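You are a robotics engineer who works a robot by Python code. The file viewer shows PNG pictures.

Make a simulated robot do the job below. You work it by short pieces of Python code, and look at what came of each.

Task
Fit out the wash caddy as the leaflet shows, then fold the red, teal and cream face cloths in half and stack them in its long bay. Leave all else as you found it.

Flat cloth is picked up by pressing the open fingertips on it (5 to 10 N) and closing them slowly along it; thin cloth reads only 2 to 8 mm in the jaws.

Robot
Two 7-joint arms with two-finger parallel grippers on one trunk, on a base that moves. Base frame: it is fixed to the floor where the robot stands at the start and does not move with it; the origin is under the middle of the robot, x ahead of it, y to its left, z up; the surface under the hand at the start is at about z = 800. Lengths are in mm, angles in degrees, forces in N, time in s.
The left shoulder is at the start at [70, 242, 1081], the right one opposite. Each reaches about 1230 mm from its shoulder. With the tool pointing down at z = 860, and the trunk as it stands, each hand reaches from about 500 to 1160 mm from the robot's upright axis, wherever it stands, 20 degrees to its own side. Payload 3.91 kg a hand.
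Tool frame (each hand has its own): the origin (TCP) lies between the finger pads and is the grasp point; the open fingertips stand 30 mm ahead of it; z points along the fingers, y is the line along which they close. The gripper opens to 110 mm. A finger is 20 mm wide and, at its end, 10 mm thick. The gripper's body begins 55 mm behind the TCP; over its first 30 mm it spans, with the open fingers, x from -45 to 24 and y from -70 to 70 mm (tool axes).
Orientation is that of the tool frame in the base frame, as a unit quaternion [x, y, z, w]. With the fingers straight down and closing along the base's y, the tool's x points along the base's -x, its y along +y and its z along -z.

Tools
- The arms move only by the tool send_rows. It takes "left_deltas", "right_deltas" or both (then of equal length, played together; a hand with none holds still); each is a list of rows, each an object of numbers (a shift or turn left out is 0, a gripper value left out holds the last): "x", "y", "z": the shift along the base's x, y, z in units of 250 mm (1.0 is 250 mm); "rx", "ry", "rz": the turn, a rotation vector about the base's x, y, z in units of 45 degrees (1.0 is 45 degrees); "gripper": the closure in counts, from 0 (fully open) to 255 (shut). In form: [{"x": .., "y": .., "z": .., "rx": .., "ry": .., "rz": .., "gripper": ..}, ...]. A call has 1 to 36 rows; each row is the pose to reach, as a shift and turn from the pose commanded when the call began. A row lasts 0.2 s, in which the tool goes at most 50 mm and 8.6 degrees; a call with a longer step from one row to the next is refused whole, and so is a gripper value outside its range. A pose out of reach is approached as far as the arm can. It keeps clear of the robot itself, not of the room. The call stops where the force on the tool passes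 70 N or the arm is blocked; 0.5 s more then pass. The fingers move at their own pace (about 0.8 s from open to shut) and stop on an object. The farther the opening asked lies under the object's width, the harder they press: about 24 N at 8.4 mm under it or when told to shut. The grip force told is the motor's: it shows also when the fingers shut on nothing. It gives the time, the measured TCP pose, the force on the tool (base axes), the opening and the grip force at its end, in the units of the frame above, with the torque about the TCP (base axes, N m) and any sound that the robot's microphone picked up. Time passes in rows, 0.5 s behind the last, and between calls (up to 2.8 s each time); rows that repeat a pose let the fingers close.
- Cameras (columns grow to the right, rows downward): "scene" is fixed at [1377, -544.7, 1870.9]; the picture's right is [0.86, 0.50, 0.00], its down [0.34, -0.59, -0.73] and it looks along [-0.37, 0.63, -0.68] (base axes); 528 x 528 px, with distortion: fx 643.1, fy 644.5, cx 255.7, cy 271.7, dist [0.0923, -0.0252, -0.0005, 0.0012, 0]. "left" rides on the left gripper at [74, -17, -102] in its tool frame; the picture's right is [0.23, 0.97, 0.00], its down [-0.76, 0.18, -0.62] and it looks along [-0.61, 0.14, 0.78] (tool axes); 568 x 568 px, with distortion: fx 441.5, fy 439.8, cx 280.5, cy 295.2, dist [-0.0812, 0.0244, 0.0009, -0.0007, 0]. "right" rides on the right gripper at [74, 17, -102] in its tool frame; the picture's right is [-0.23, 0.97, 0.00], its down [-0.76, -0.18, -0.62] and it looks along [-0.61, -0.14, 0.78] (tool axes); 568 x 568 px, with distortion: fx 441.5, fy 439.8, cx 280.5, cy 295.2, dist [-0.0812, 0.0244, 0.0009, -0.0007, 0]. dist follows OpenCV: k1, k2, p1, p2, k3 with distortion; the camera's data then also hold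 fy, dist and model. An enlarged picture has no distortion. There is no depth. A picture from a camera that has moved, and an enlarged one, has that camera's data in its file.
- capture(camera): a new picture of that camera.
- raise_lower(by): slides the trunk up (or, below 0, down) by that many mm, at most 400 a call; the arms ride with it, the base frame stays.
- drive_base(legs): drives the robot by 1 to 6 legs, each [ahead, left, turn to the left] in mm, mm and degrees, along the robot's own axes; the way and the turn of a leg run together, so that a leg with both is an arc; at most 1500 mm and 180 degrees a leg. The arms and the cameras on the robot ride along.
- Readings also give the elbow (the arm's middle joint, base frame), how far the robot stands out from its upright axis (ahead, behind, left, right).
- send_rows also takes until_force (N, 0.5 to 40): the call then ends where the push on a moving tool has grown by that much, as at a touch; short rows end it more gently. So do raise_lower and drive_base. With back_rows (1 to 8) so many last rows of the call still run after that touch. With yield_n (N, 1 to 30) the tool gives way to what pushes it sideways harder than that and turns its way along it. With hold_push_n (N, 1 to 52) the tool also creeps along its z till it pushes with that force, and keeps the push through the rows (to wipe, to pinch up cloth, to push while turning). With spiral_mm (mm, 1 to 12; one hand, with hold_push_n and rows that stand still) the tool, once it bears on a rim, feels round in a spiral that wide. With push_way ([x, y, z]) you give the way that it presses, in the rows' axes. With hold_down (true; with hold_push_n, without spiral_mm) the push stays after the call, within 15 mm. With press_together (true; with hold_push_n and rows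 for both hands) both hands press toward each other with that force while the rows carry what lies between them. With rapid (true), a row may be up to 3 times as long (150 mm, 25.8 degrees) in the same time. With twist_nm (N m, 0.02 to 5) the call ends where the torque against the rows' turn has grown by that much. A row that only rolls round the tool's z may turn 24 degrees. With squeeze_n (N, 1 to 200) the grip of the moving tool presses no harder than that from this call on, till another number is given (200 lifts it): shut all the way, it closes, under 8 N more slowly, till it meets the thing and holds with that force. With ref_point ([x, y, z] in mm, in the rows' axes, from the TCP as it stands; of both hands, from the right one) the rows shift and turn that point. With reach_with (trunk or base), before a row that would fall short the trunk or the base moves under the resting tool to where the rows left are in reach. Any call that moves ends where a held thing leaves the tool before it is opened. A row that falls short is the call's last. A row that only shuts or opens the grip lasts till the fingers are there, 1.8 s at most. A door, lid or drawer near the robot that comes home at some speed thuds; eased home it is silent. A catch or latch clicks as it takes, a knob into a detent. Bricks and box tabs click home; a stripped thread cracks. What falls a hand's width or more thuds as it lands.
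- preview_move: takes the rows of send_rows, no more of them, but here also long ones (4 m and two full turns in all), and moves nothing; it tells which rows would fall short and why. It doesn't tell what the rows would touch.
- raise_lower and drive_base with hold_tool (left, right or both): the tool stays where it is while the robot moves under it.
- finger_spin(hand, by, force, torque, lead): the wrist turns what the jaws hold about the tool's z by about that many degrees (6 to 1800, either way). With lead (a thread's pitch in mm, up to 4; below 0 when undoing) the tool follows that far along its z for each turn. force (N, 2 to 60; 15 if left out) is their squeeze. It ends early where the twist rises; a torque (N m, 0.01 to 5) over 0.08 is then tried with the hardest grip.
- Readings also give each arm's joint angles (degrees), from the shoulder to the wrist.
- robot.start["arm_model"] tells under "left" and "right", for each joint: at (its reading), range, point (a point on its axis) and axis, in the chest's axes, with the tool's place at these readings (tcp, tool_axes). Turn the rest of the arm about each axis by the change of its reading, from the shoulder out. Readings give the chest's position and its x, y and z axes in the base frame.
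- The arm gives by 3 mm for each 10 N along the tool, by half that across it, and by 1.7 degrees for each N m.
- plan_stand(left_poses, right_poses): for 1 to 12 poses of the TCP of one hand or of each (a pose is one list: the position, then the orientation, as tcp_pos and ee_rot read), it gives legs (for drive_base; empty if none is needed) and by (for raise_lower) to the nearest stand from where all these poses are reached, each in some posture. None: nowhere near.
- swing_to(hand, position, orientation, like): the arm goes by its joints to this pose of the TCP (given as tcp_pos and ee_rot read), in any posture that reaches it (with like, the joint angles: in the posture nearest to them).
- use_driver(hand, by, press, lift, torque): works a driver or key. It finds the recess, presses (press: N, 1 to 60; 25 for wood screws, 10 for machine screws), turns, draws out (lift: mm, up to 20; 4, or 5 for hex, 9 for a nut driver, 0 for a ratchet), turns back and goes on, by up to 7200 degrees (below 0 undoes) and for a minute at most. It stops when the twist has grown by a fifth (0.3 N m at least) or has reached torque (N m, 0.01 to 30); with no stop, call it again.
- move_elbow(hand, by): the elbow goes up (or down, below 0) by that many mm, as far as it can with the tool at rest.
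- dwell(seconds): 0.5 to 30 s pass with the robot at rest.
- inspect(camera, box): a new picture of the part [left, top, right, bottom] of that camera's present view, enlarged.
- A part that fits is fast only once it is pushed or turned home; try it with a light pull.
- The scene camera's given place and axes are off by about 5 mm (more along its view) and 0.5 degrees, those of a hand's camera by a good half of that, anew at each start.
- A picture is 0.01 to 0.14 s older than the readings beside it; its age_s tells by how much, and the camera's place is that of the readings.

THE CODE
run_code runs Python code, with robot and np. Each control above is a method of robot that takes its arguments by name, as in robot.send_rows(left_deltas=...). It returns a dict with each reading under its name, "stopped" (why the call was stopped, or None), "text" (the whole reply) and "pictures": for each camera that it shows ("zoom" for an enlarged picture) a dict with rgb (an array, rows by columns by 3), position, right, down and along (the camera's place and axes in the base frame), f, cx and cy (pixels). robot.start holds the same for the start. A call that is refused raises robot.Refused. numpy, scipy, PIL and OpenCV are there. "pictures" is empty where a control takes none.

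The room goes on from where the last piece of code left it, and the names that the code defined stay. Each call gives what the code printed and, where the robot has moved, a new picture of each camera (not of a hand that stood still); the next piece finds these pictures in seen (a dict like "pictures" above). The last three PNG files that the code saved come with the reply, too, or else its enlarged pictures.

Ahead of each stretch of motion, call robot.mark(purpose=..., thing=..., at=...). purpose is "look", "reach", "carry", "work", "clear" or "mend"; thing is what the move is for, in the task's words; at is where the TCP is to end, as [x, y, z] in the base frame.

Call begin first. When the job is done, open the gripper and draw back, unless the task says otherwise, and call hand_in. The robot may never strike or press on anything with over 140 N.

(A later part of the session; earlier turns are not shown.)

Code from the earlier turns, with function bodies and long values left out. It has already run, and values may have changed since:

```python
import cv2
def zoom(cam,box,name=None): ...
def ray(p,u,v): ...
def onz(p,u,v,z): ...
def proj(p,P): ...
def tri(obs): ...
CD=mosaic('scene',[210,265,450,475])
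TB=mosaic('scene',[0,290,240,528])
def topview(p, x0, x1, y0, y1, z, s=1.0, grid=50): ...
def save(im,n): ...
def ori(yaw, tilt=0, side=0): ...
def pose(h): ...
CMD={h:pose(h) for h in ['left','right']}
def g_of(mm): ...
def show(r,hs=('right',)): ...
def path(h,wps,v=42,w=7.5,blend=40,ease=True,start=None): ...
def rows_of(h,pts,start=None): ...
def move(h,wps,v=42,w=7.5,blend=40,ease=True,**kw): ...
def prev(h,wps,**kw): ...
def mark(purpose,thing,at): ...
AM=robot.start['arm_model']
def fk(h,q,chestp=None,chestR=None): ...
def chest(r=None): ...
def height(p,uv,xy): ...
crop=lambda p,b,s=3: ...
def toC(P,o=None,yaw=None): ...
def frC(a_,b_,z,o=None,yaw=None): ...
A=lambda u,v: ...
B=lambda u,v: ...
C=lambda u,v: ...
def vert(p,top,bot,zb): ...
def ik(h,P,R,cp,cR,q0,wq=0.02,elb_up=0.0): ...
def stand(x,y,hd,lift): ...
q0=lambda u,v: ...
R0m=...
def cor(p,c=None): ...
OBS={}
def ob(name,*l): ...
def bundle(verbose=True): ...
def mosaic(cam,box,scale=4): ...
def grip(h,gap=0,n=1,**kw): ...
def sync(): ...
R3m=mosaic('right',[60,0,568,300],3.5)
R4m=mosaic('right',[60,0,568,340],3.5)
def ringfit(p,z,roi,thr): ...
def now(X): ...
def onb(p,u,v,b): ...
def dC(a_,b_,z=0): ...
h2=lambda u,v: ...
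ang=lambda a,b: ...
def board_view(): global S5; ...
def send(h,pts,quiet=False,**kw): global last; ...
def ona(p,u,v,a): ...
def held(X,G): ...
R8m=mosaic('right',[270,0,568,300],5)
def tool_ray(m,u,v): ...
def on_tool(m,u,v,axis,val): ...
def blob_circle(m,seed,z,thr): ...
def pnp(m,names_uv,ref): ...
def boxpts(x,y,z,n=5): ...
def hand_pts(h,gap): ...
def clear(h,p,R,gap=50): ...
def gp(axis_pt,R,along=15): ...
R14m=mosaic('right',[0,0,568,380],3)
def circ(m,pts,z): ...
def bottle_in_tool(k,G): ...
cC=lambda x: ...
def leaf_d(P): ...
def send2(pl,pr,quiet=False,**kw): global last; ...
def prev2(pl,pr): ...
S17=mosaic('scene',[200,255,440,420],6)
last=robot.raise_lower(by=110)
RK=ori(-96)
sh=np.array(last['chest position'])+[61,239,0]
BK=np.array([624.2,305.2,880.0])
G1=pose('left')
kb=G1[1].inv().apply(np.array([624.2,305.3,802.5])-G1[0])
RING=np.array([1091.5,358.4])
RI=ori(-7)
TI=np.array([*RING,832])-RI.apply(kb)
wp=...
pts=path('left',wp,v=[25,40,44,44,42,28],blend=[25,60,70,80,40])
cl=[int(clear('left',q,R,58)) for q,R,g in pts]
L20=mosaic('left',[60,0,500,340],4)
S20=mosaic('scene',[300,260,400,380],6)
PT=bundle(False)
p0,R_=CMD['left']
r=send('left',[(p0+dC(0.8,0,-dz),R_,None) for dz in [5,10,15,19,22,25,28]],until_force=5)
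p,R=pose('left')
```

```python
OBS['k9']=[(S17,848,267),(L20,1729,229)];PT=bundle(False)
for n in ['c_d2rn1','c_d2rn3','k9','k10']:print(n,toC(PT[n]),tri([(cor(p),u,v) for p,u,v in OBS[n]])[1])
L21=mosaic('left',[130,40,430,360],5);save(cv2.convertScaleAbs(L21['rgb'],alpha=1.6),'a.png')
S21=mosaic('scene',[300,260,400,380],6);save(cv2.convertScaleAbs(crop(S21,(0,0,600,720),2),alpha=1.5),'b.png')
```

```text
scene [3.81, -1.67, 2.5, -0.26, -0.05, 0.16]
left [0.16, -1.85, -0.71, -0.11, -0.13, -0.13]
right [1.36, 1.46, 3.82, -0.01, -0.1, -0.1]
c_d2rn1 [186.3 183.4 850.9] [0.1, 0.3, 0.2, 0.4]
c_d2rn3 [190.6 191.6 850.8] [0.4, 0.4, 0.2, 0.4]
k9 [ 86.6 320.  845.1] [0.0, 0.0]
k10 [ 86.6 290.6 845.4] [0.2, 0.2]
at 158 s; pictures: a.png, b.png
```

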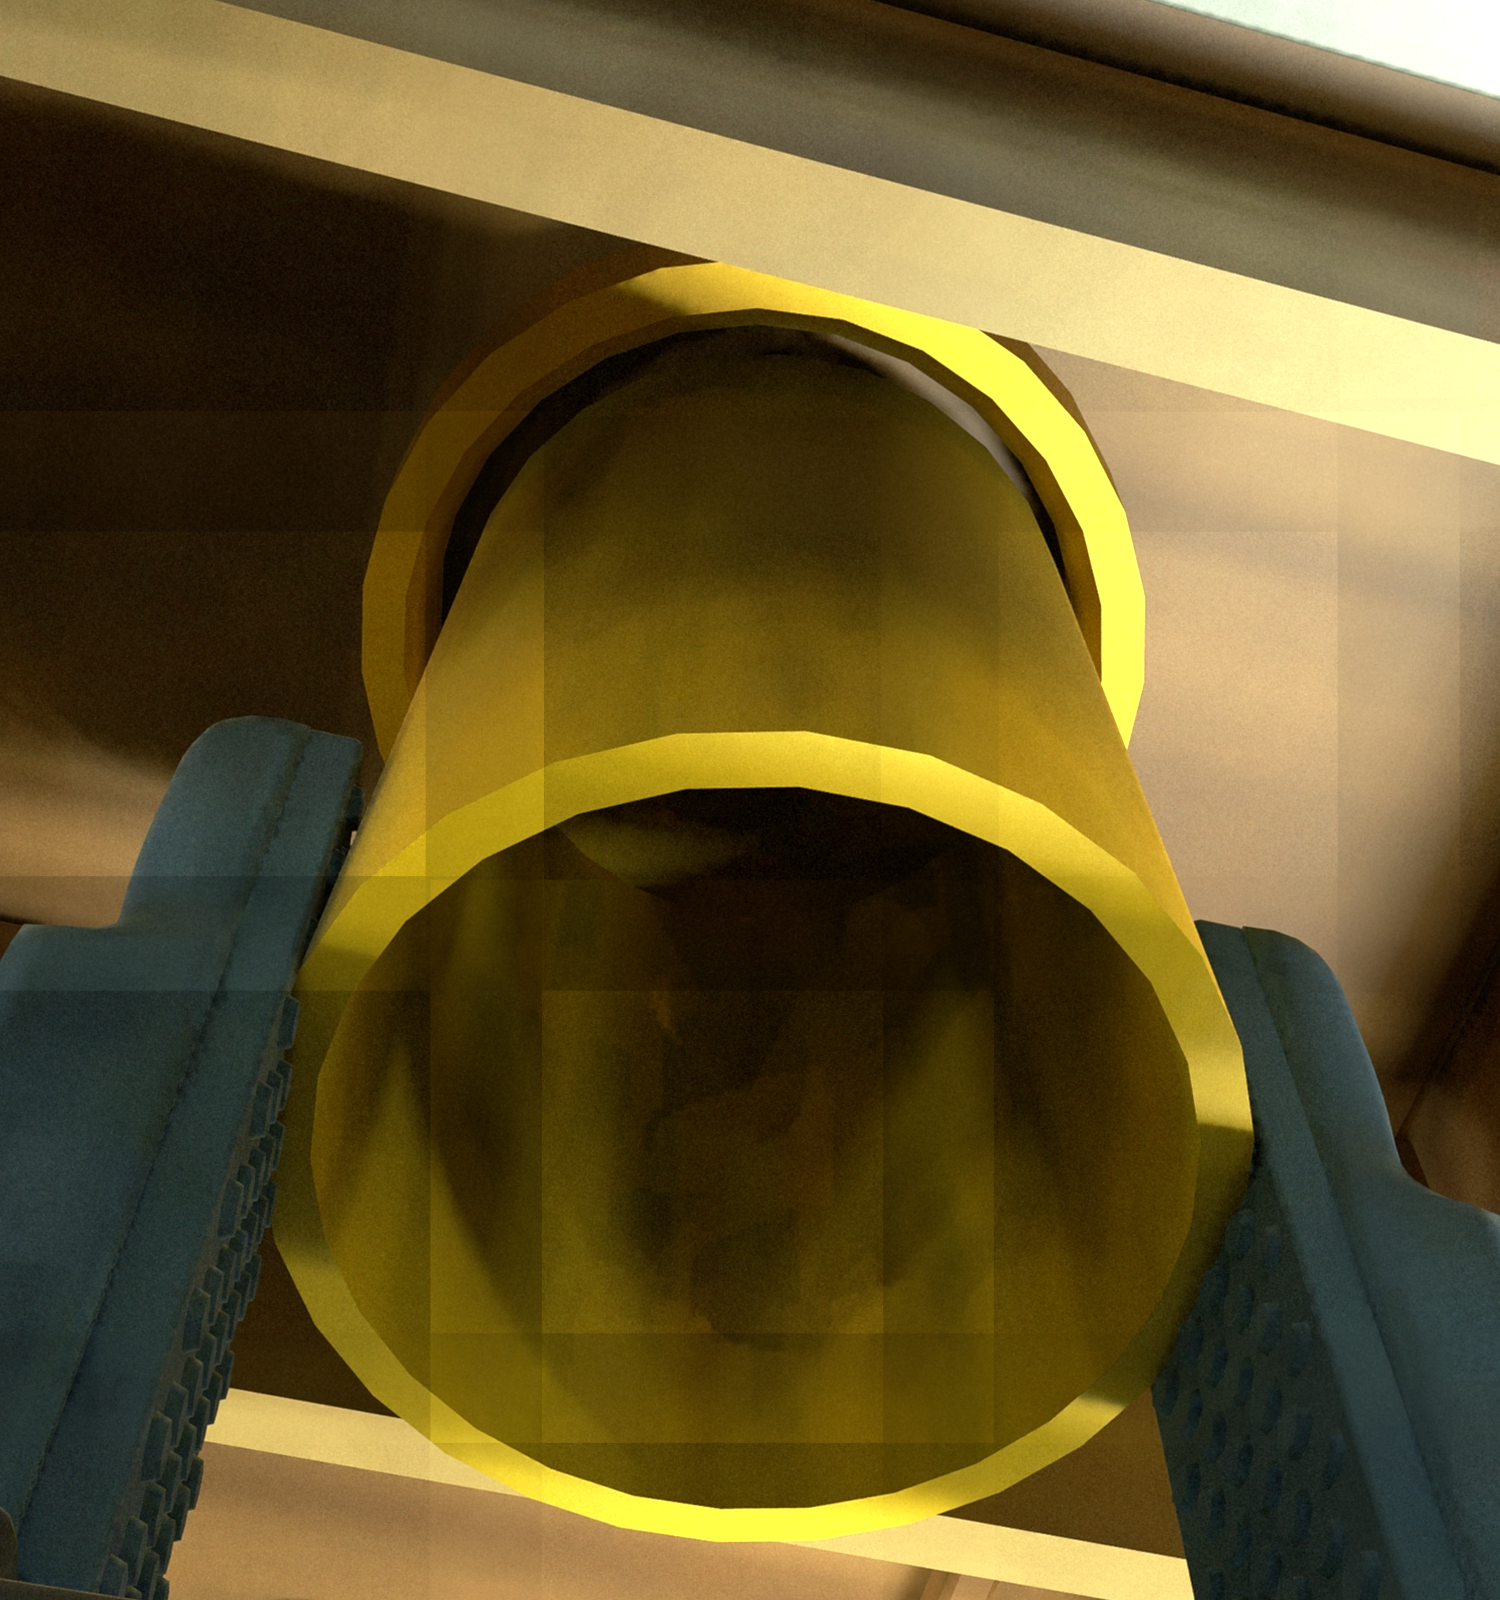

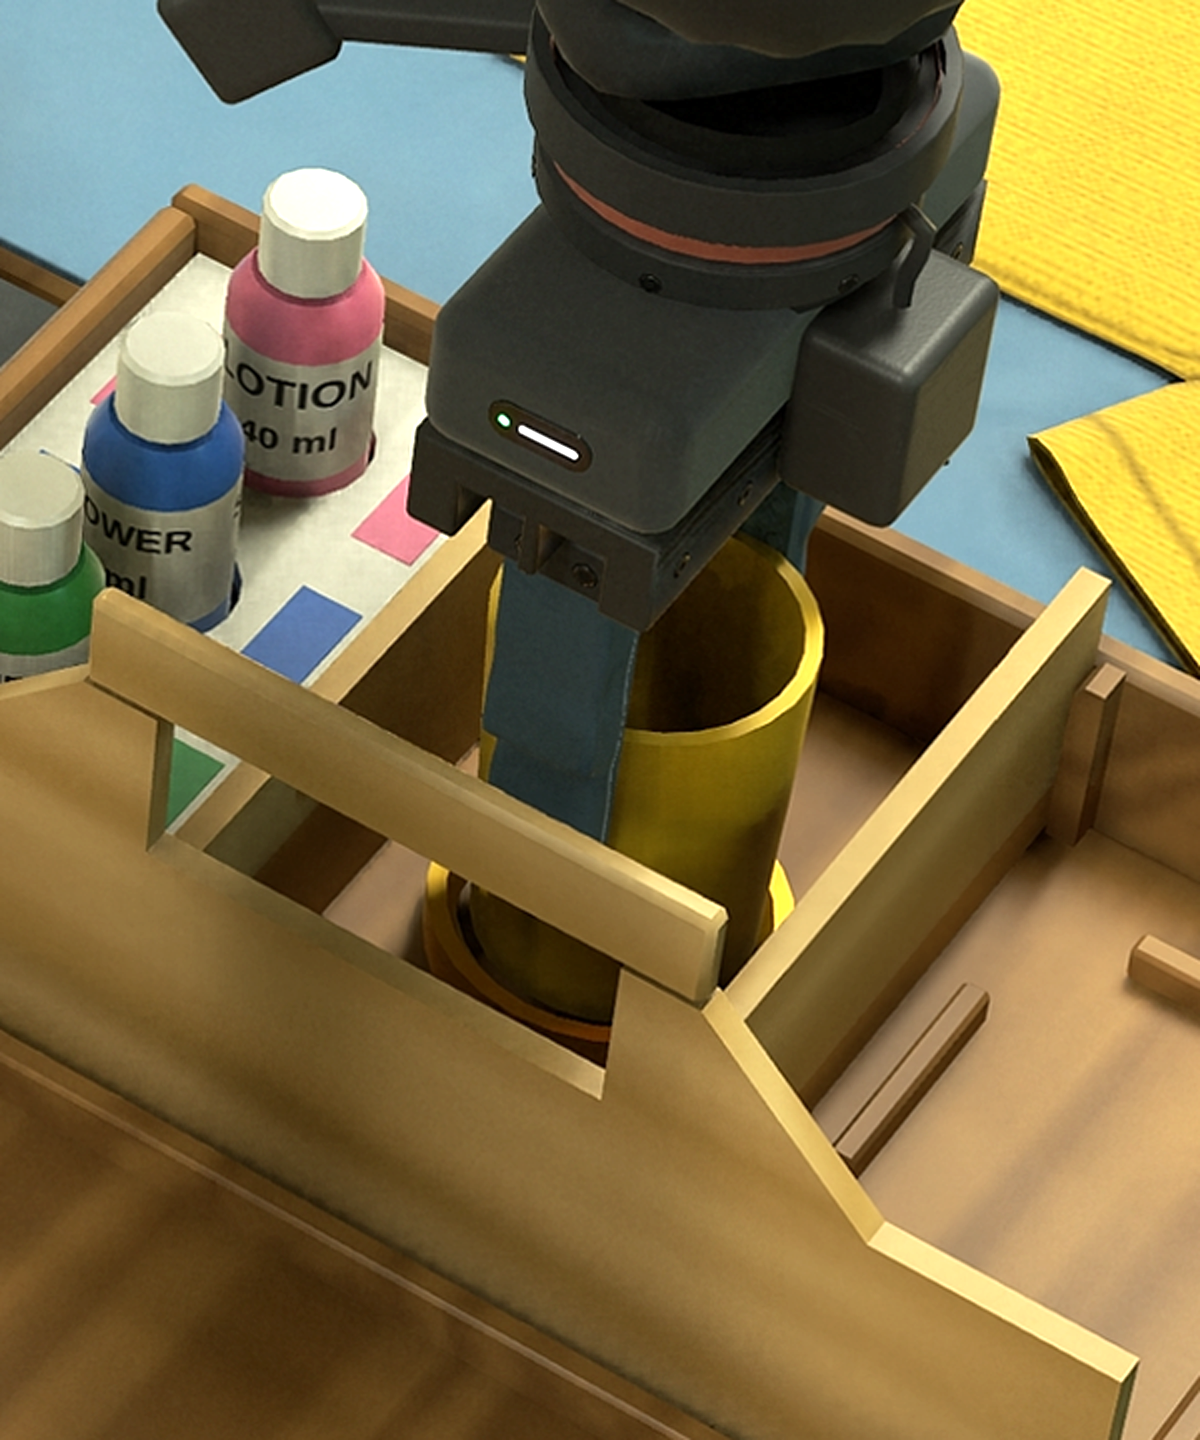

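```python
for z in [885,888,891,894]:print(z,cC(circ(S21,[h2(*q) for q in [(645,745),(700,745),(760,728),(805,690),(825,640),(815,590),(780,548),(487,610),(500,565)]],z)))
for z in [819,821,823]:print('ring',z,cC(ringfit(CD,z,(740,340,950,520),lambda im:(im[...,0]>160)&(im[...,1]>135)&(im[...,2]<90))[0]),cC(circ(L21,[(406,670),(406,600),(470,430),(540,366),(700,315),(760,308),(845,320),(925,355),(995,400),(1050,460),(1083,530),(1101,605),(1101,670)],z)))
for z in [810,812,814,816]:print('ring foot',z,cC(circ(L21,[(441,610),(455,520),(500,440),(600,365),(700,330),(770,324),(900,355),(980,415),(1040,500)],z)),'beaker foot',cC(circ(L21,[(490,515),(515,478),(560,425),(620,385),(880,378),(940,410),(990,452),(1025,497)],z)))
p,R=pose('left');print(toC(p))
```

```text
885 (array([145.7, 270.6]), 29.5)
888 (array([147. , 267.9]), 29.4)
891 (array([148.2, 265.3]), 29.3)
894 (array([149.4, 262.7]), 29.3)
ring 819 (array([148.3, 263.3]), 31.2) (array([150.4, 260.8]), 29.6)
ring 821 (array([149.1, 261.7]), 31.1) (array([149.6, 260.6]), 29.2)
ring 823 (array([149.9, 260.1]), 31.1) (array([148.8, 260.4]), 28.9)
ring foot 810 (array([152.4, 261.4]), 27.9) beaker foot (array([153.5, 262.4]), 26.9)
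ring foot 812 (array([151.5, 261.2]), 27.6) beaker foot (array([152.7, 262.2]), 26.6)
ring foot 814 (array([150.7, 261. ]), 27.3) beaker foot (array([151.8, 262. ]), 26.3)
ring foot 816 (array([149.9, 260.8]), 27.0) beaker foot (array([151. , 261.8]), 26.0)
[150.4 262.  894.9]
at 158 s; pictures: none, as the robot has not moved
```

```python
p0,R_=CMD['left']
r=send('left',[(p0+dC(-1.3,-1.1,-dz),R_,None) for dz in [0,1.5,3.5,6,8,10,12]],until_force=7)
p,R=pose('left');print(toC(p+R.apply(kb)))
```

```text
t 159.4 stopped stopped in row 7 (left hand): the force on the tool changed by as much as was asked; the commanded pose now lies on the row's line, as far along as the tool got
left [1092.5  357.6  890. ] yaw -6.7 zax [-0.004, -0.004, -1.0] F [0.7, 0.0, 1.1] M [0.02, 0.03, 0.01] gap 54.5 10.2 J [81.4, 33.3, -109.9, 78.0, 87.5, -64.0, 39.9] elb [745.0, 660.0, 1307.0]
["left joints allow a turn about the tool's z of: [210.0, -130.0]", "stopped in row 7 (left hand): the force on the tool changed by as much as was asked; the commanded pose now lies on the row's line, as far along as the tool got"]
[149.3 261.  812. ]
at 159 s; pictures: scene, left
```

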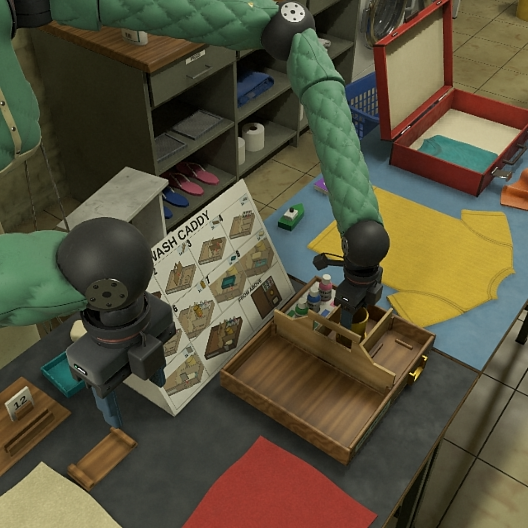

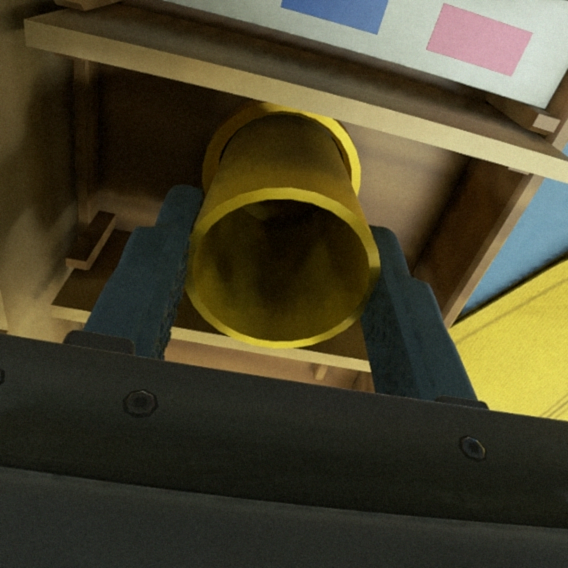

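```python
def elbow_pred(h,W,sw=14):
    cp,cR=chest();S=cp+cR@np.array(AM[h]['point'][1]);v=W-S;d=np.linalg.norm(v);u=v/d;a,b=542,500.5
    t=(a*a-b*b+d*d)/(2*d);rad=np.sqrt(max(a*a-t*t,0));hh=np.cross([0,0,1],u);hh/=np.linalg.norm(hh);up=np.cross(u,hh)
    if h=='right':hh=-hh
    return S,S+u*t+rad*(np.cos(np.radians(sw))*hh+np.sin(np.radians(sw))*up),d
def arm_clear(h,p,R,sw=10,E=None):
    W=p-R.as_matrix()[:,2]*190;S,Ep,d=elbow_pred(h,W,sw);E=Ep if E is None else np.array(E)
    t=np.linspace(0,1,15)[:,None]
    return min((leaf_d(W+(E-W)*t)-(38+22*t[:,0])).min(),(leaf_d(E+(S-E)*t)-65).min()),d
def chk(h,pts,gap=60,lim=25):
    a=[int(clear(h,q,R,gap)) for q,R,g in pts];b=[arm_clear(h,q,R) for q,R,g in pts]
    print('hand',min(a),'arm',int(min(x[0] for x in b)),'reach',int(min(x[1] for x in b)),int(max(x[1] for x in b)),'rows',len(pts))
    r=robot.preview_move(**{h+'_deltas':rows_of(h,pts)});ok='every row' in r['text']
    if not ok: print(r['text'])
    return ok and min(a)>=lim and min(x[0] for x in b)>=lim
ob('dishNR',(TB,259,461),(R3m,140,186));ob('dishFR',(R3m,423,152));PT=bundle(False)
for n in ['dishNR','dishFR']:print(n,PT[n],tri([(cor(p),u,v) for p,u,v in OBS[n]])[1])
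print([onz(cor(TB),*q,820.5) for q in [(258,461),(409,358),(409,604)]],[onz(cor(R14m),*q,820.5) for q in [(1225,130),(1245,112)]],[onz(cor(R0m),*q,820.5) for q in [(624,331),(856,329)]])
print('stops',[toC(onz(cor(R8m),*q,818.5)) for q in [(118,402),(160,395),(218,920),(256,914),(1024,180),(1070,170),(1000,752),(1040,747),(452,1104),(457,1135),(820,1035),(824,1066)]])
print('stops',[toC(onz(cor(R4m),*q,818.5)) for q in [(1548,600),(1572,597),(1536,773),(1556,771),(1015,712),(1036,709),(1041,869),(1060,866)]])
```

```text
scene [4.96, -0.31, 2.09, -0.2, -0.1, 0.19]
left [0.32, -1.86, -0.9, -0.11, -0.15, -0.13]
right [1.36, 1.43, 3.83, -0.01, -0.1, -0.09]
dishNR [576.1 -38.8 820.6] [0.3, 0.3]
dishFR [662.2 -59.3 821.7] [1.2, 0.5, 1.4]
[array([576. , -38.8, 820.5]), array([589.5,  22.1, 820.5]), array([662.5, -58.4, 820.5])] [array([676.4,   1.7, 820.5]), array([673. ,   2.3, 820.5])] [array([662.8, -59.5, 820.5]), array([676.5,   2.1, 820.5])]
stops [array([209.2, 286.2, 818.5]), array([212.8, 285.9, 818.5]), array([209.3, 238.1, 818.5]), array([213. , 237.9, 818.5]), array([283.6, 286.1, 818.5]), array([287.2, 286. , 818.5]), array([283.6, 238.3, 818.5]), array([287.2, 237.9, 818.5]), array([229.4, 212.6, 818.5]), array([229.5, 208.8, 818.5]), array([266.9, 212.1, 818.5]), array([267.2, 208.4, 818.5])]
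stops [array([227.7, 311. , 818.5]), array([228.1, 315.5, 818.5]), array([266.3, 311.4, 818.5]), array([266.7, 315.5, 818.5]), array([228.1, 207.9, 818.5]), array([228.4, 212.2, 818.5]), array([266.5, 208.5, 818.5]), array([266.7, 212.6, 818.5])]
at 159 s; pictures: none, as the robot has not moved
```

```python
OBS['dishFR']=[o for o in OBS['dishFR'] if o[0] is not R3m];PT=bundle(False)
p0,R_=CMD['left']
DS=np.array([626.2,-18.4,841.5]);RDs=ori(-103.1)
wp=[(p0+[0,0,130],None,None),([900,190,1150],ori(-45),108),([670,0,1160],ori(-95),None),(DS+[-12,-12,190],RDs,None),(DS+[0,0,75],RDs,None)]
pts=path('left',wp,v=[35,46,46,40,32],blend=[50,90,60,40])
ok=chk('left',pts,108)
print([int(clear('left',q,R,108)) for q,R,g in pts],clear('left',DS,RDs,108),arm_clear('left',DS,RDs))
```

```text
scene [4.45, -1.05, 2.24, -0.23, -0.08, 0.17]
left [0.23, -1.83, -0.83, -0.11, -0.14, -0.13]
right [1.35, 1.47, 3.8, -0.01, -0.1, -0.09]
hand 40 arm 54 reach 545 857 rows 25
[158, 175, 192, 203, 197, 182, 169, 158, 139, 118, 93, 70, 56, 56, 65, 70, 53, 40, 41, 57, 54, 52, 47, 47, 50] 54.80308164865554 (np.float64(12.640689772898142), np.float64(639.5147134781482))
at 159 s; pictures: scene
```

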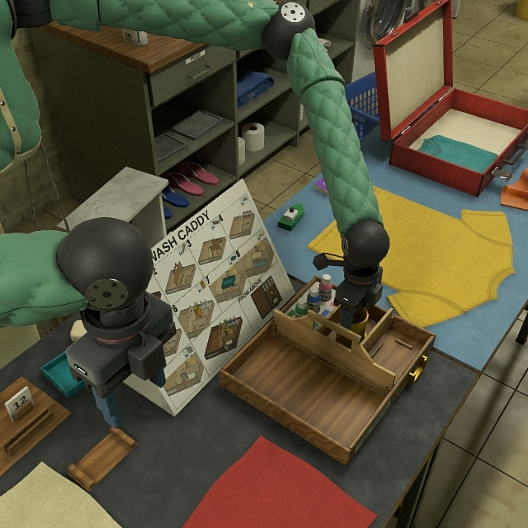

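```python
assert ok
mark('clear','beaker',p0+[0,0,130])
r=send('left',[(p0,R_,72)],quiet=True)
mark('reach','soap dish',DS)
r=send('left',pts)
L22=mosaic('left',[0,0,568,380],3);save(L22,'a.png')
p,R=pose('left');print(arm_clear('left',p,R,E=last['left_elbow']),[elbow_pred('left',p+[0,0,190],s)[1] for s in [10,20]])
```

```text
t 165.8 stopped None
left [624.4 -18.1 916. ] yaw -103.1 zax [-0.004, 0.005, -1.0] F [0.4, -0.2, 0.0] M [0.03, 0.04, 0.01] gap 107.5 0.1 J [82.5, 4.5, -118.1, 118.6, 68.1, -69.4, 17.2] elb [816.0, 402.0, 1302.0]
["left joints allow a turn about the tool's z of: [200.0, -190.0]"]
(np.float64(55.68955112220447), np.float64(599.5492732447877)) [array([ 818.7,  402. , 1296.4]), array([ 826. ,  363.5, 1359.4])]
at 166 s; pictures: scene, left, a.png
```

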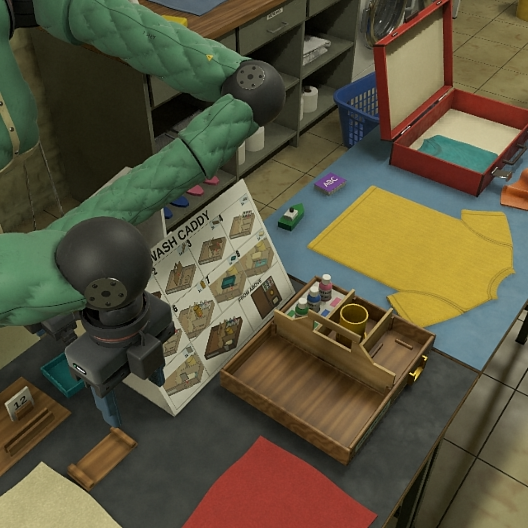

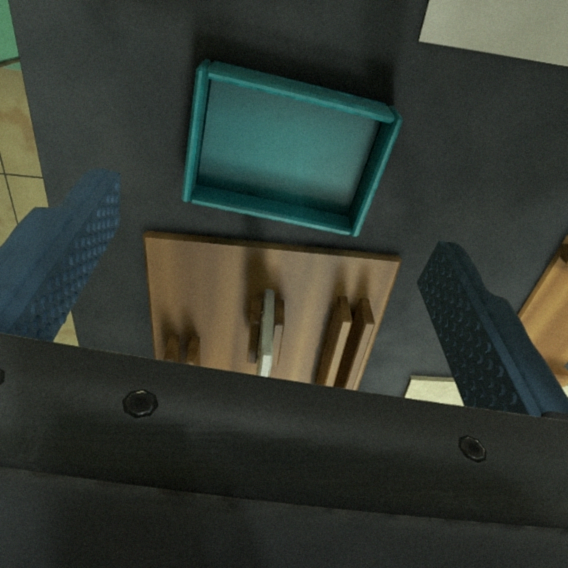

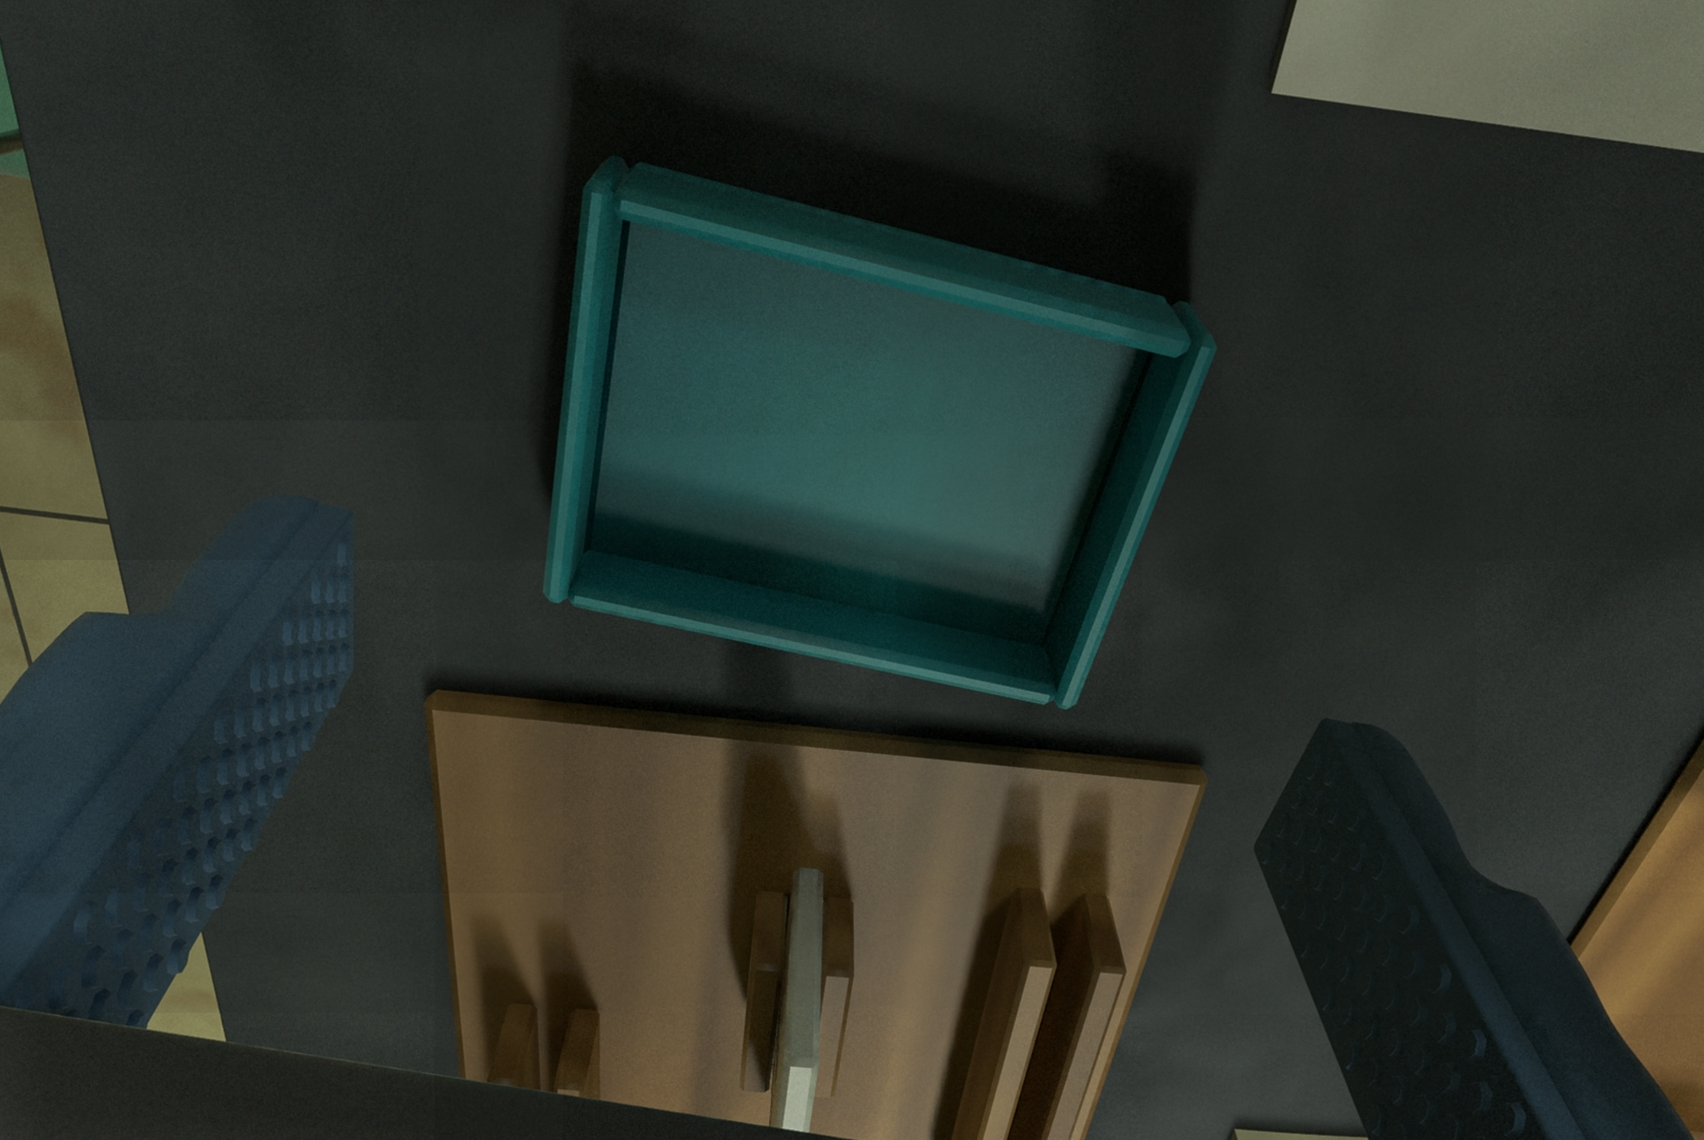

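```python
c=cor(L22);Q=np.array([onz(c,*q,821) for q in [(596,196),(1206,350),(1068,703),(556,597)]]);print(Q,Q.mean(0),np.degrees(np.arctan2(*((Q[1]+Q[2]-Q[0]-Q[3])[[1,0]]))),np.degrees(np.arctan2(*((Q[1]-Q[2]+Q[0]-Q[3])[[1,0]])))-90)
print('lfb',onz(c,1272,93,802.8),PT['lfb'])
last=robot.move_elbow(hand='left',by=90);show(last,('left',))
```

```text
[[591.2  20.5 821. ]
 [676.8   0.7 821. ]
 [663.3 -57.9 821. ]
 [578.  -38.4 821. ]] [627.3 -18.8 821. ] -12.935779908102852 -12.82335687010979
lfb [684.8  30.3 802.8] [683.3  31.  803. ]
t 167.0 stopped None
left [624.8 -18.  916.6] yaw -103.1 zax [-0.001, 0.004, -1.0] F [0.4, -0.2, 0.2] M [0.03, 0.04, 0.0] gap 107.5 0.1 J [92.8, -2.0, -126.6, 118.7, 72.6, -57.0, 22.2] elb [821.0, 344.0, 1394.0]
at 167 s; pictures: scene
```

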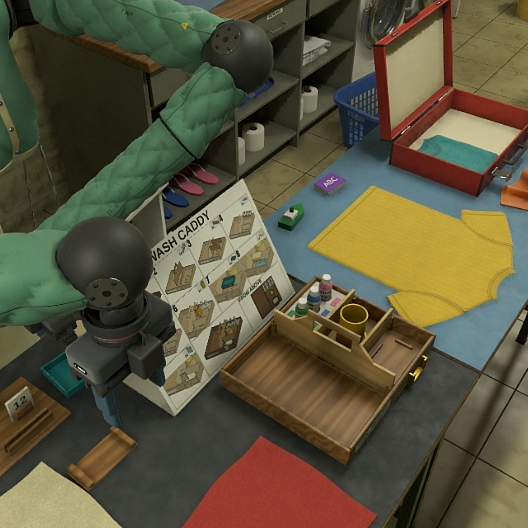

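```python
RDs=ori(-103.0);DS=np.array([627.8,-18.9,841.5])
r=move('left',[(DS,RDs,None)],v=26)
p,R=pose('left');print(arm_clear('left',p,R,E=last['left_elbow']))
r=grip('left',0,squeeze_n=12)
G1=pose('left')
L23=mosaic('left',[0,0,568,380],3);save(L23,'a.png')
```

```text
t 168.2 stopped None
left [626.1 -18.5 841.3] yaw -103.1 zax [-0.004, 0.005, -1.0] F [0.4, -0.5, -0.1] M [0.07, 0.04, 0.0] gap 107.5 0.1 J [87.1, -3.5, -130.9, 113.4, 67.7, -54.9, 22.2] elb [817.0, 332.0, 1337.0]
["left joints allow a turn about the tool's z of: [140.0, -230.0]"]
(np.float64(21.106445344184074), np.float64(638.157899188507))
t 169.7 stopped None
left [626.3 -18.8 841.4] yaw -103.1 zax [-0.003, 0.0, -1.0] F [0.6, -0.7, 0.5] M [0.01, -0.02, -0.04] gap 91.2 11.7 J [87.1, -3.3, -130.8, 113.4, 67.4, -54.8, 22.2] elb [817.0, 333.0, 1336.0]
["left joints allow a turn about the tool's z of: [140.0, -230.0]"]
at 170 s; pictures: scene, left, a.png
```

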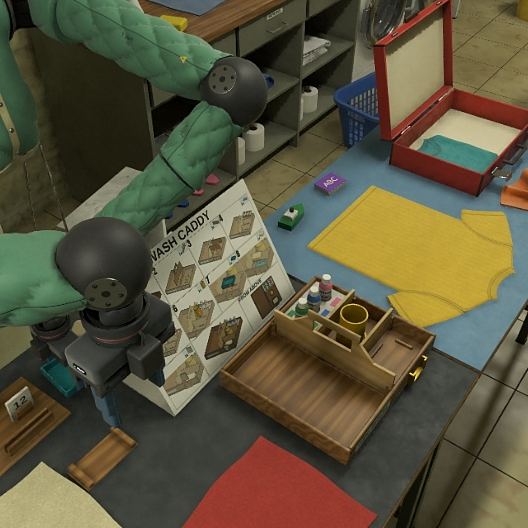

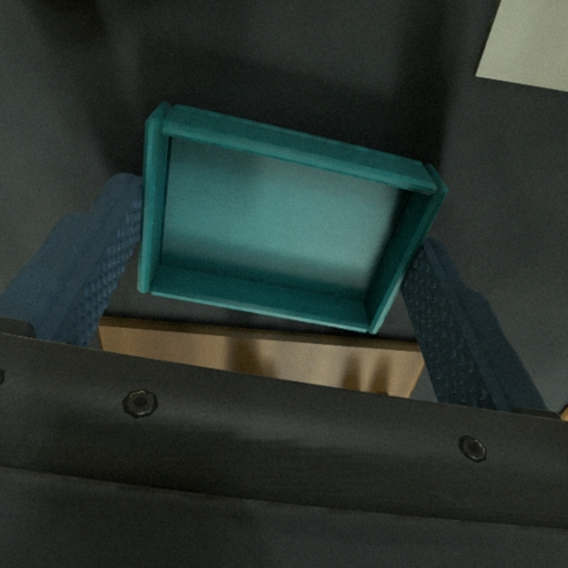

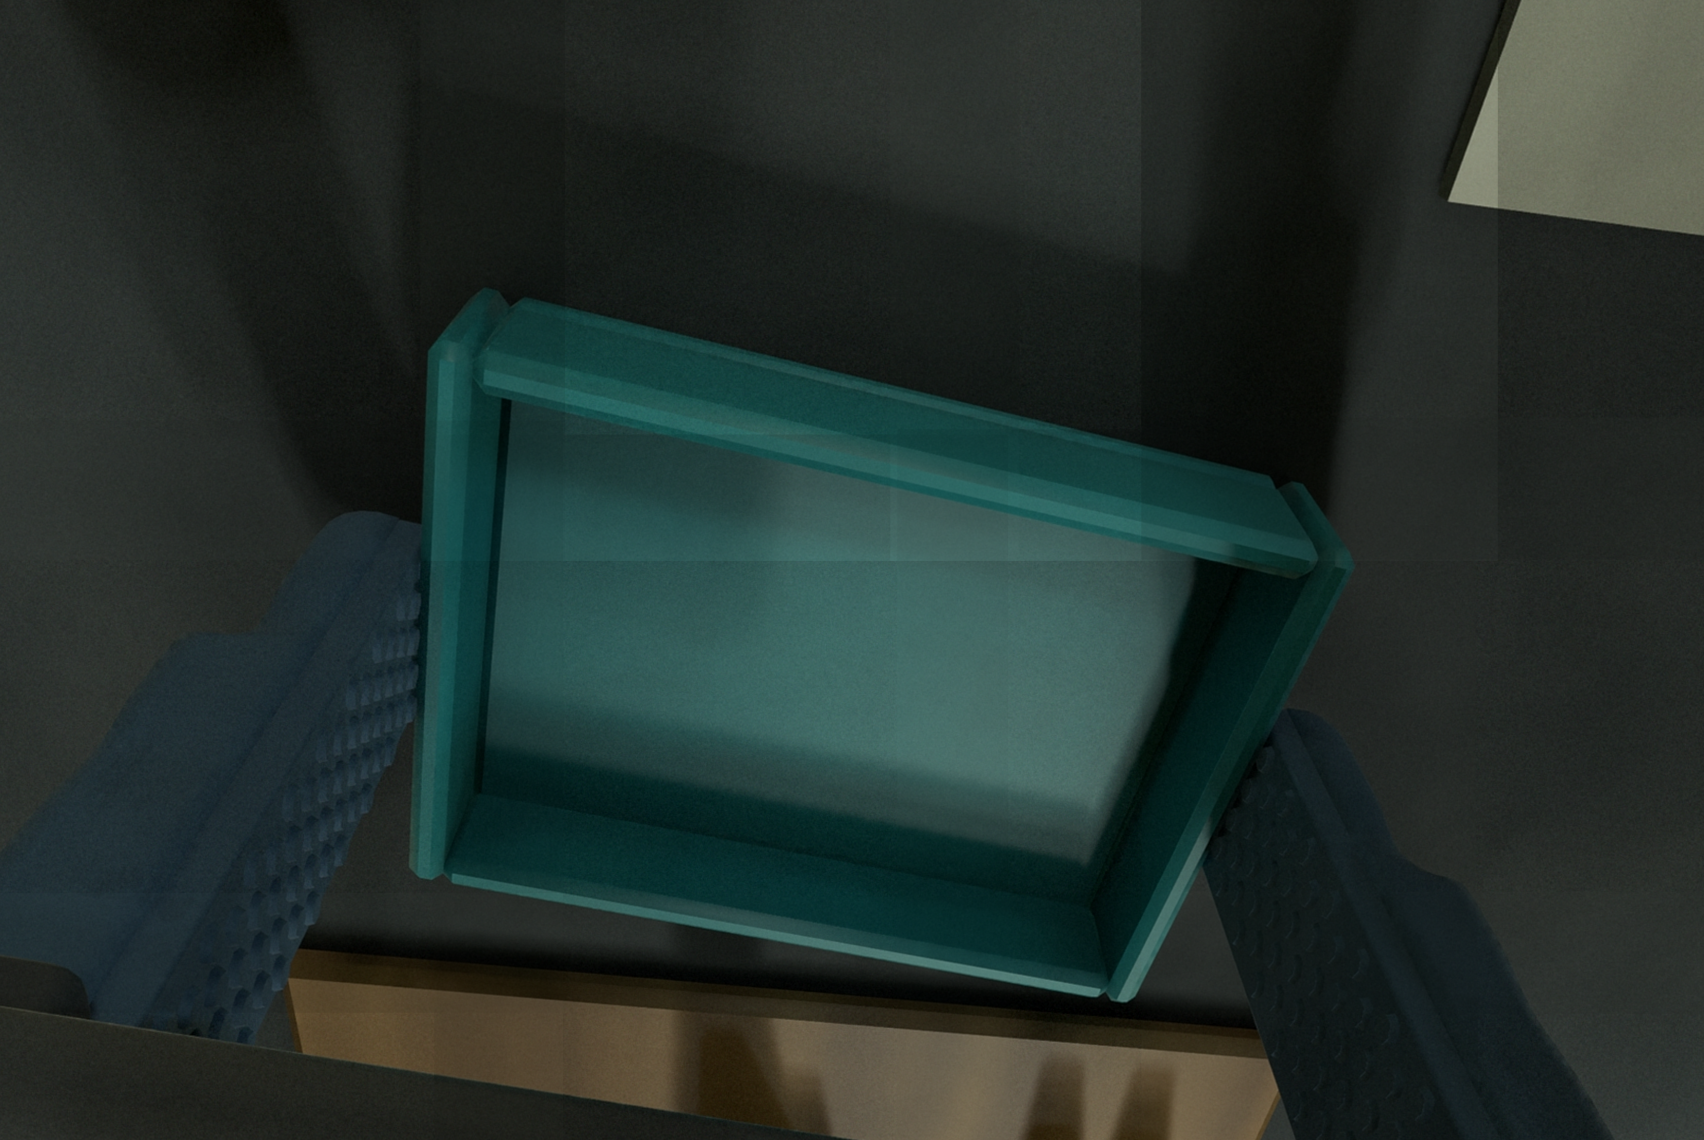

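```python
Q=np.array([on_tool(L23,*q,2,20.4) for q in [(442,362),(1342,570),(1123,997),(427,872)]]);print(Q,Q.mean(0))
db=np.array([Q.mean(0)[0],0,38.9]);RI=ori(-7.1);TI=frC(248.4,261.5,827)-RI.apply(db);p0,_=CMD['left']
wp=[(p0+[0,0,40],None,None),(p0+[-12,-12,190],None,None),([670,0,1175],ori(-95),None),([920,190,1165],ori(-45),None),(TI+[0,0,140],RI,None),(TI,None,None)]
pts=path('left',wp,v=[25,40,42,44,44,28],blend=[0,40,60,90,45])
print([int(leaf_d(R.apply(boxpts((-33,33),(-46,46),(20,39)))+q).min()) for q,R,g in pts])
ok=chk('left',pts,92,lim=10);assert ok
mark('carry','soap dish',TI-[0,0,16])
r=send('left',pts)
L24=mosaic('left',[0,0,568,380],3);save(cv2.convertScaleAbs(L24['rgb'],alpha=1.4),'a.png')
S24=mosaic('scene',[340,290,440,400],6);save(cv2.convertScaleAbs(crop(S24,(0,0,600,660),2),alpha=1.3),'b.png')
p,R=pose('left');print(toC(p+R.apply(db)))
```

```text
[[ 30.5 -43.6  20.4]
 [ 30.5  44.4  20.4]
 [-29.6  44.   20.4]
 [-29.2 -42.8  20.4]] [ 0.6  0.5 20.4]
[148, 136, 121, 105, 91, 71, 44, 28, 42, 61, 65, 63, 62, 70, 89, 112, 136, 158, 177, 196, 216, 236, 255, 274, 277, 267, 256, 248, 242, 241]
hand 42 arm 18 reach 543 965 rows 30
t 176.2 stopped None
left [1189.1  345.8  866. ] yaw -7.2 zax [-0.004, 0.006, -1.0] F [0.4, -0.1, -0.4] M [0.02, 0.04, 0.0] gap 91.2 11.2 J [84.4, 20.1, -122.8, 55.9, 106.0, -58.2, 25.8] elb [795.0, 550.0, 1319.0]
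["left joints allow a turn about the tool's z of: [190.0, -150.0]"]
[246.5 261.8 827.1]
at 176 s; pictures: scene, left, a.png, b.png
```

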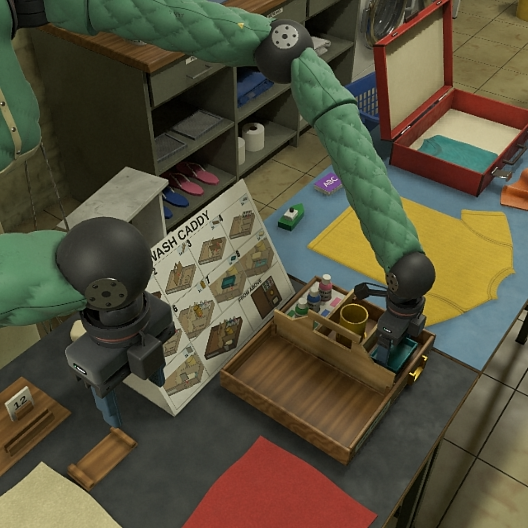

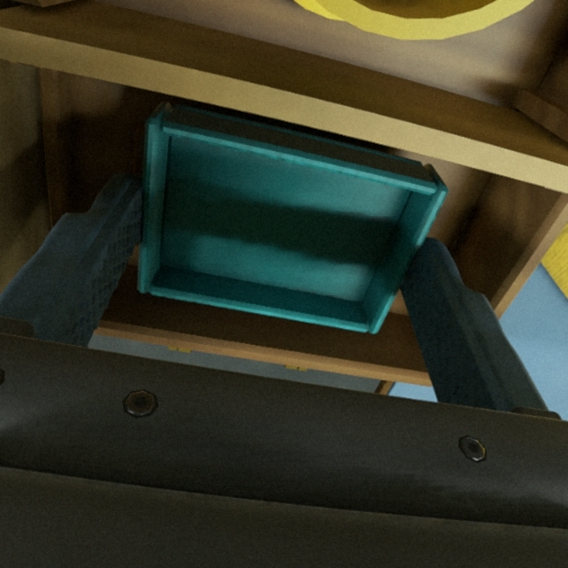

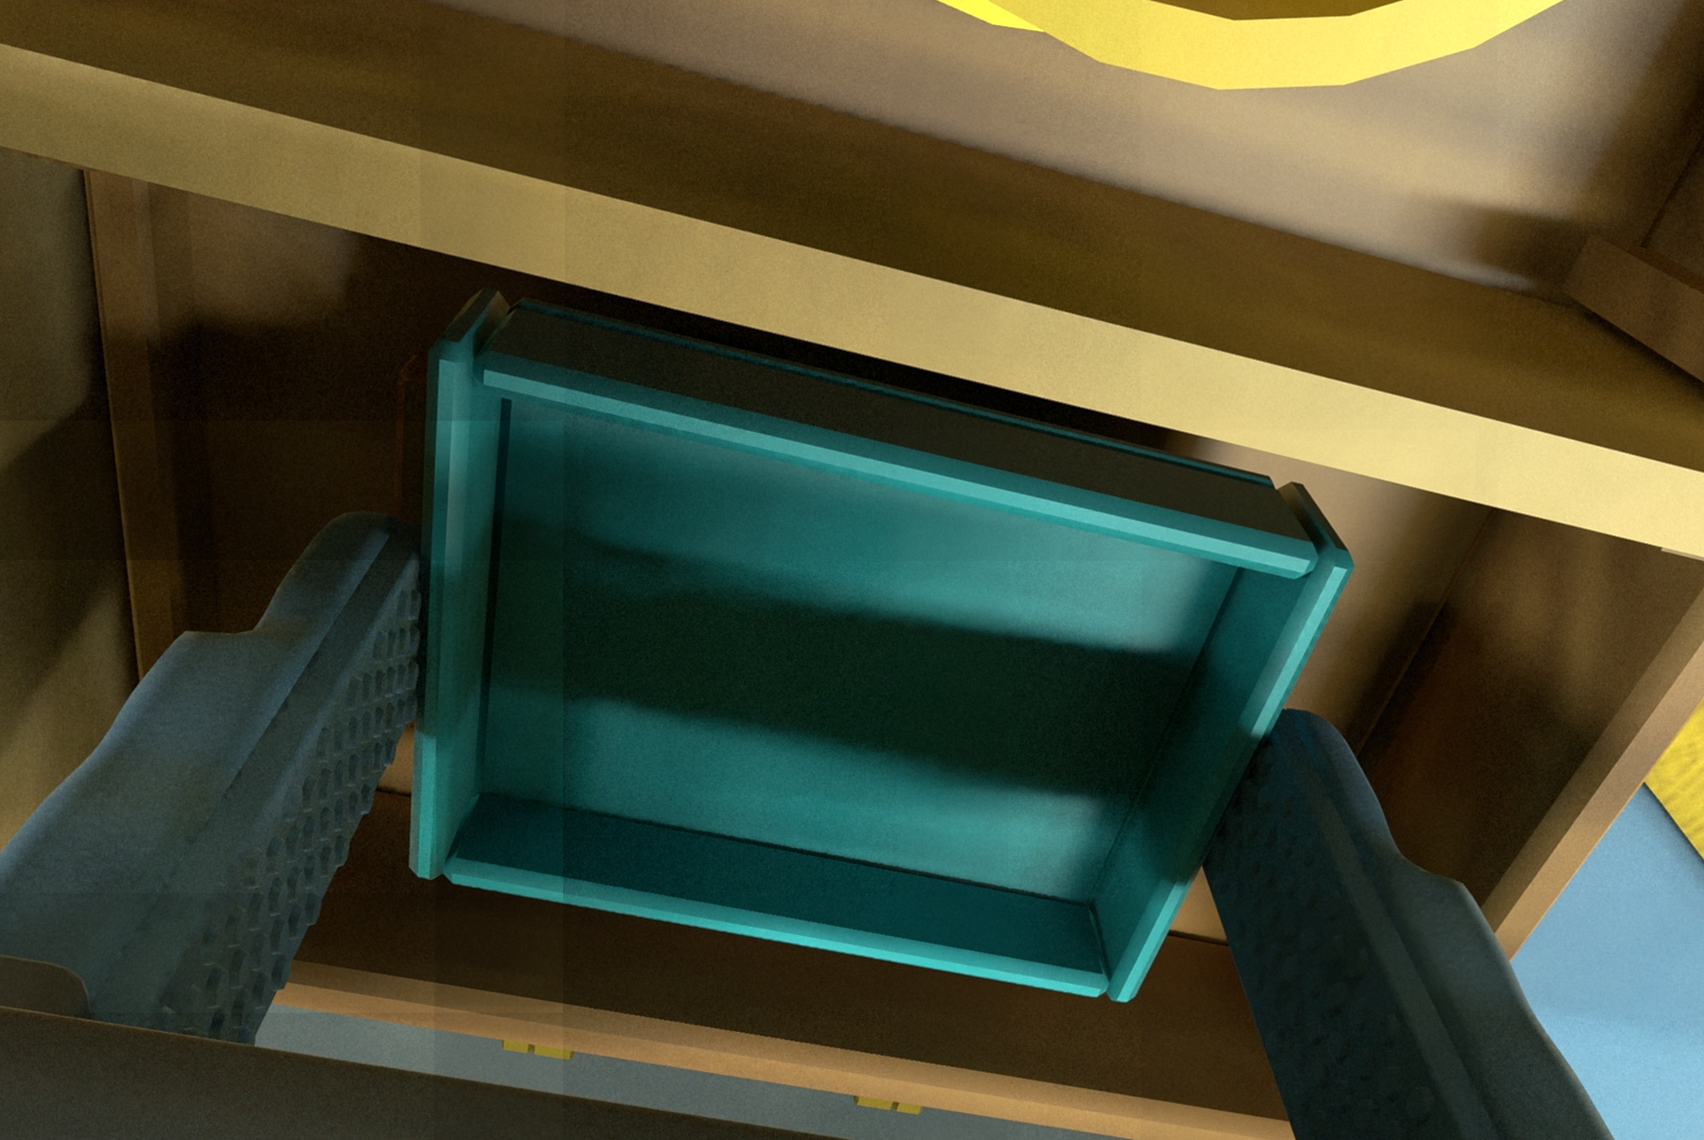

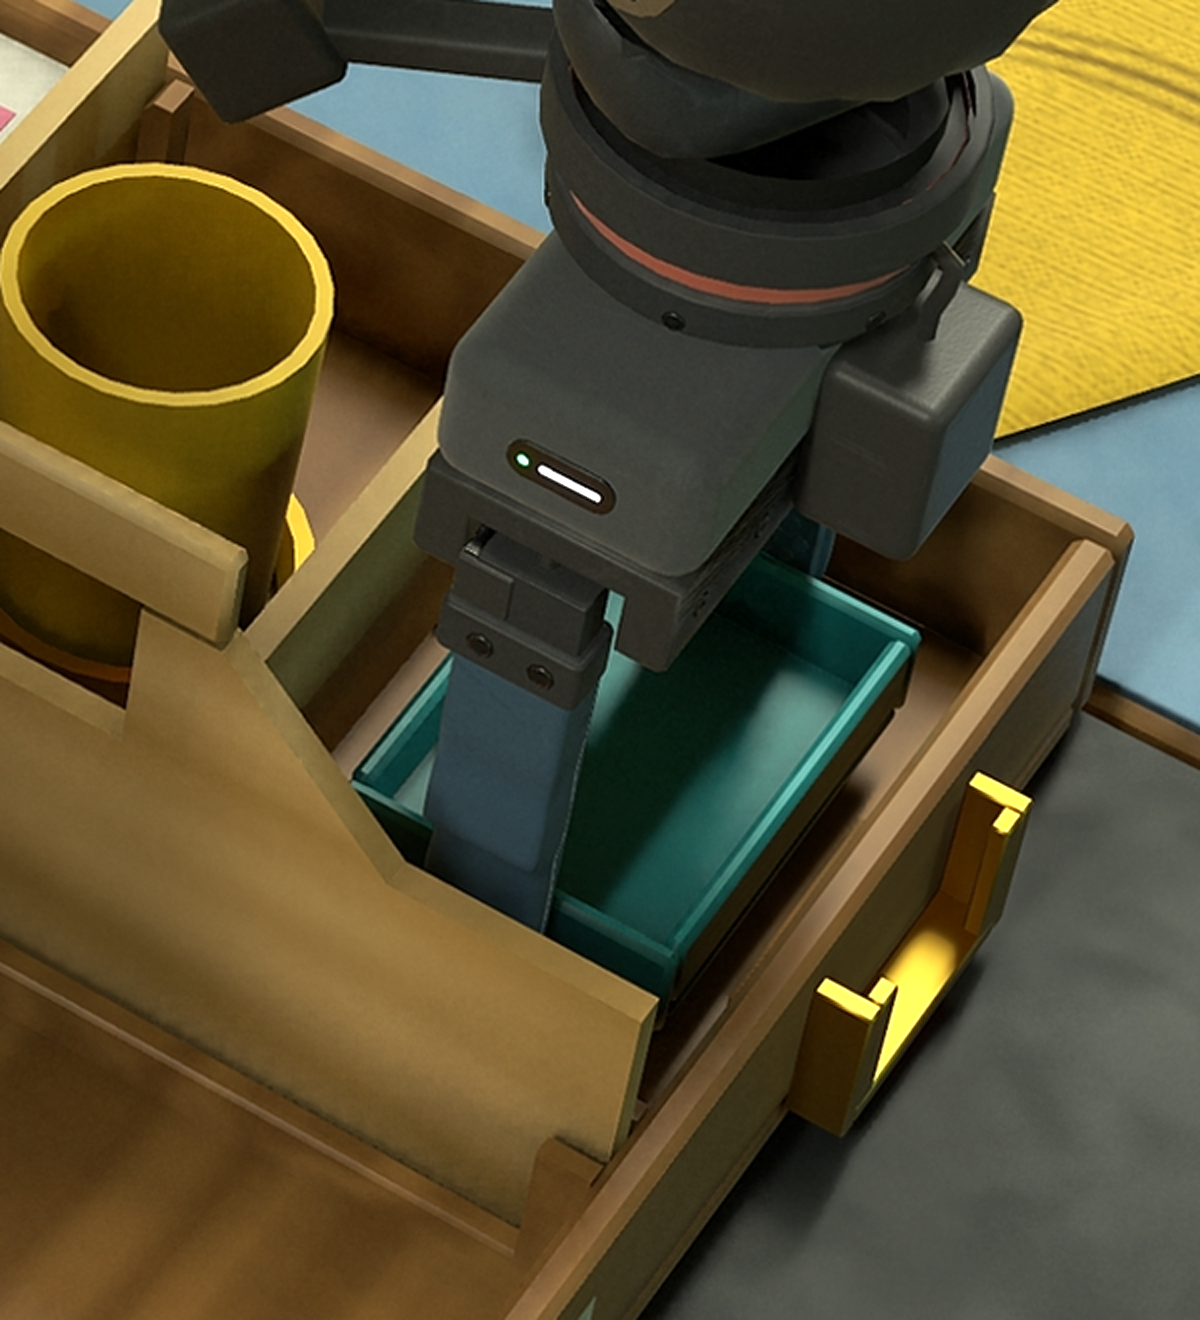

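```python
c=cor(L24);print('wall',[toC(onz(c,*q,811)) for q in [(380,790),(1200,938)]],'holder',[toC(onz(c,*q,840)) for q in [(502,1051),(921,1115)]],toC(PT['c_cardr']),toC(PT['c_cardl']))
print('divider',[toC(onz(c,*q,870.8)) for q in [(0,44),(0,146),(1700,468),(1700,553)]])
print('dish hand',[toC(onz(c,*q,845.7)) for q in [(442,362),(1342,570),(1123,997),(427,872)]])
print('dish scene',[toC(onz(cor(S24),*h2(*q),845.7)) for q in [(912,635),(673,951),(360,776)]])
print('stops scene',[toC(onz(cor(CD),*q,818.5)) for q in [B(545,385),B(745,135),B(567,603),B(858,762),B(993,60),B(1281,208)]])
```

```text
wall [array([292.4, 203.8, 811. ]), array([292.3, 329.4, 811. ])] holder [array([310.9, 228.1, 840. ]), array([310.6, 287.6, 840. ])] [309.2 229.6 840.4] [309.3 288.7 840.3]
divider [array([194.6, 195. , 870.8]), array([200.6, 194.1, 870.8]), array([194.5, 315.2, 870.8]), array([200.5, 319.5, 870.8])]
dish hand [array([217.1, 217.3, 845.7]), array([217.4, 305.4, 845.7]), array([277.3, 304.8, 845.7]), array([276.6, 218.1, 845.7])]
dish scene [array([277.7, 305.1, 845.7]), array([277.7, 218.4, 845.7]), array([217.1, 219.8, 845.7])]
stops scene [array([211.1, 237.7, 818.5]), array([210.9, 285.4, 818.5]), array([229.2, 211.2, 818.5]), array([266.8, 211.1, 818.5]), array([228.8, 313.7, 818.5]), array([267. , 313.6, 818.5])]
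at 176 s; pictures: none, as the robot has not moved
```

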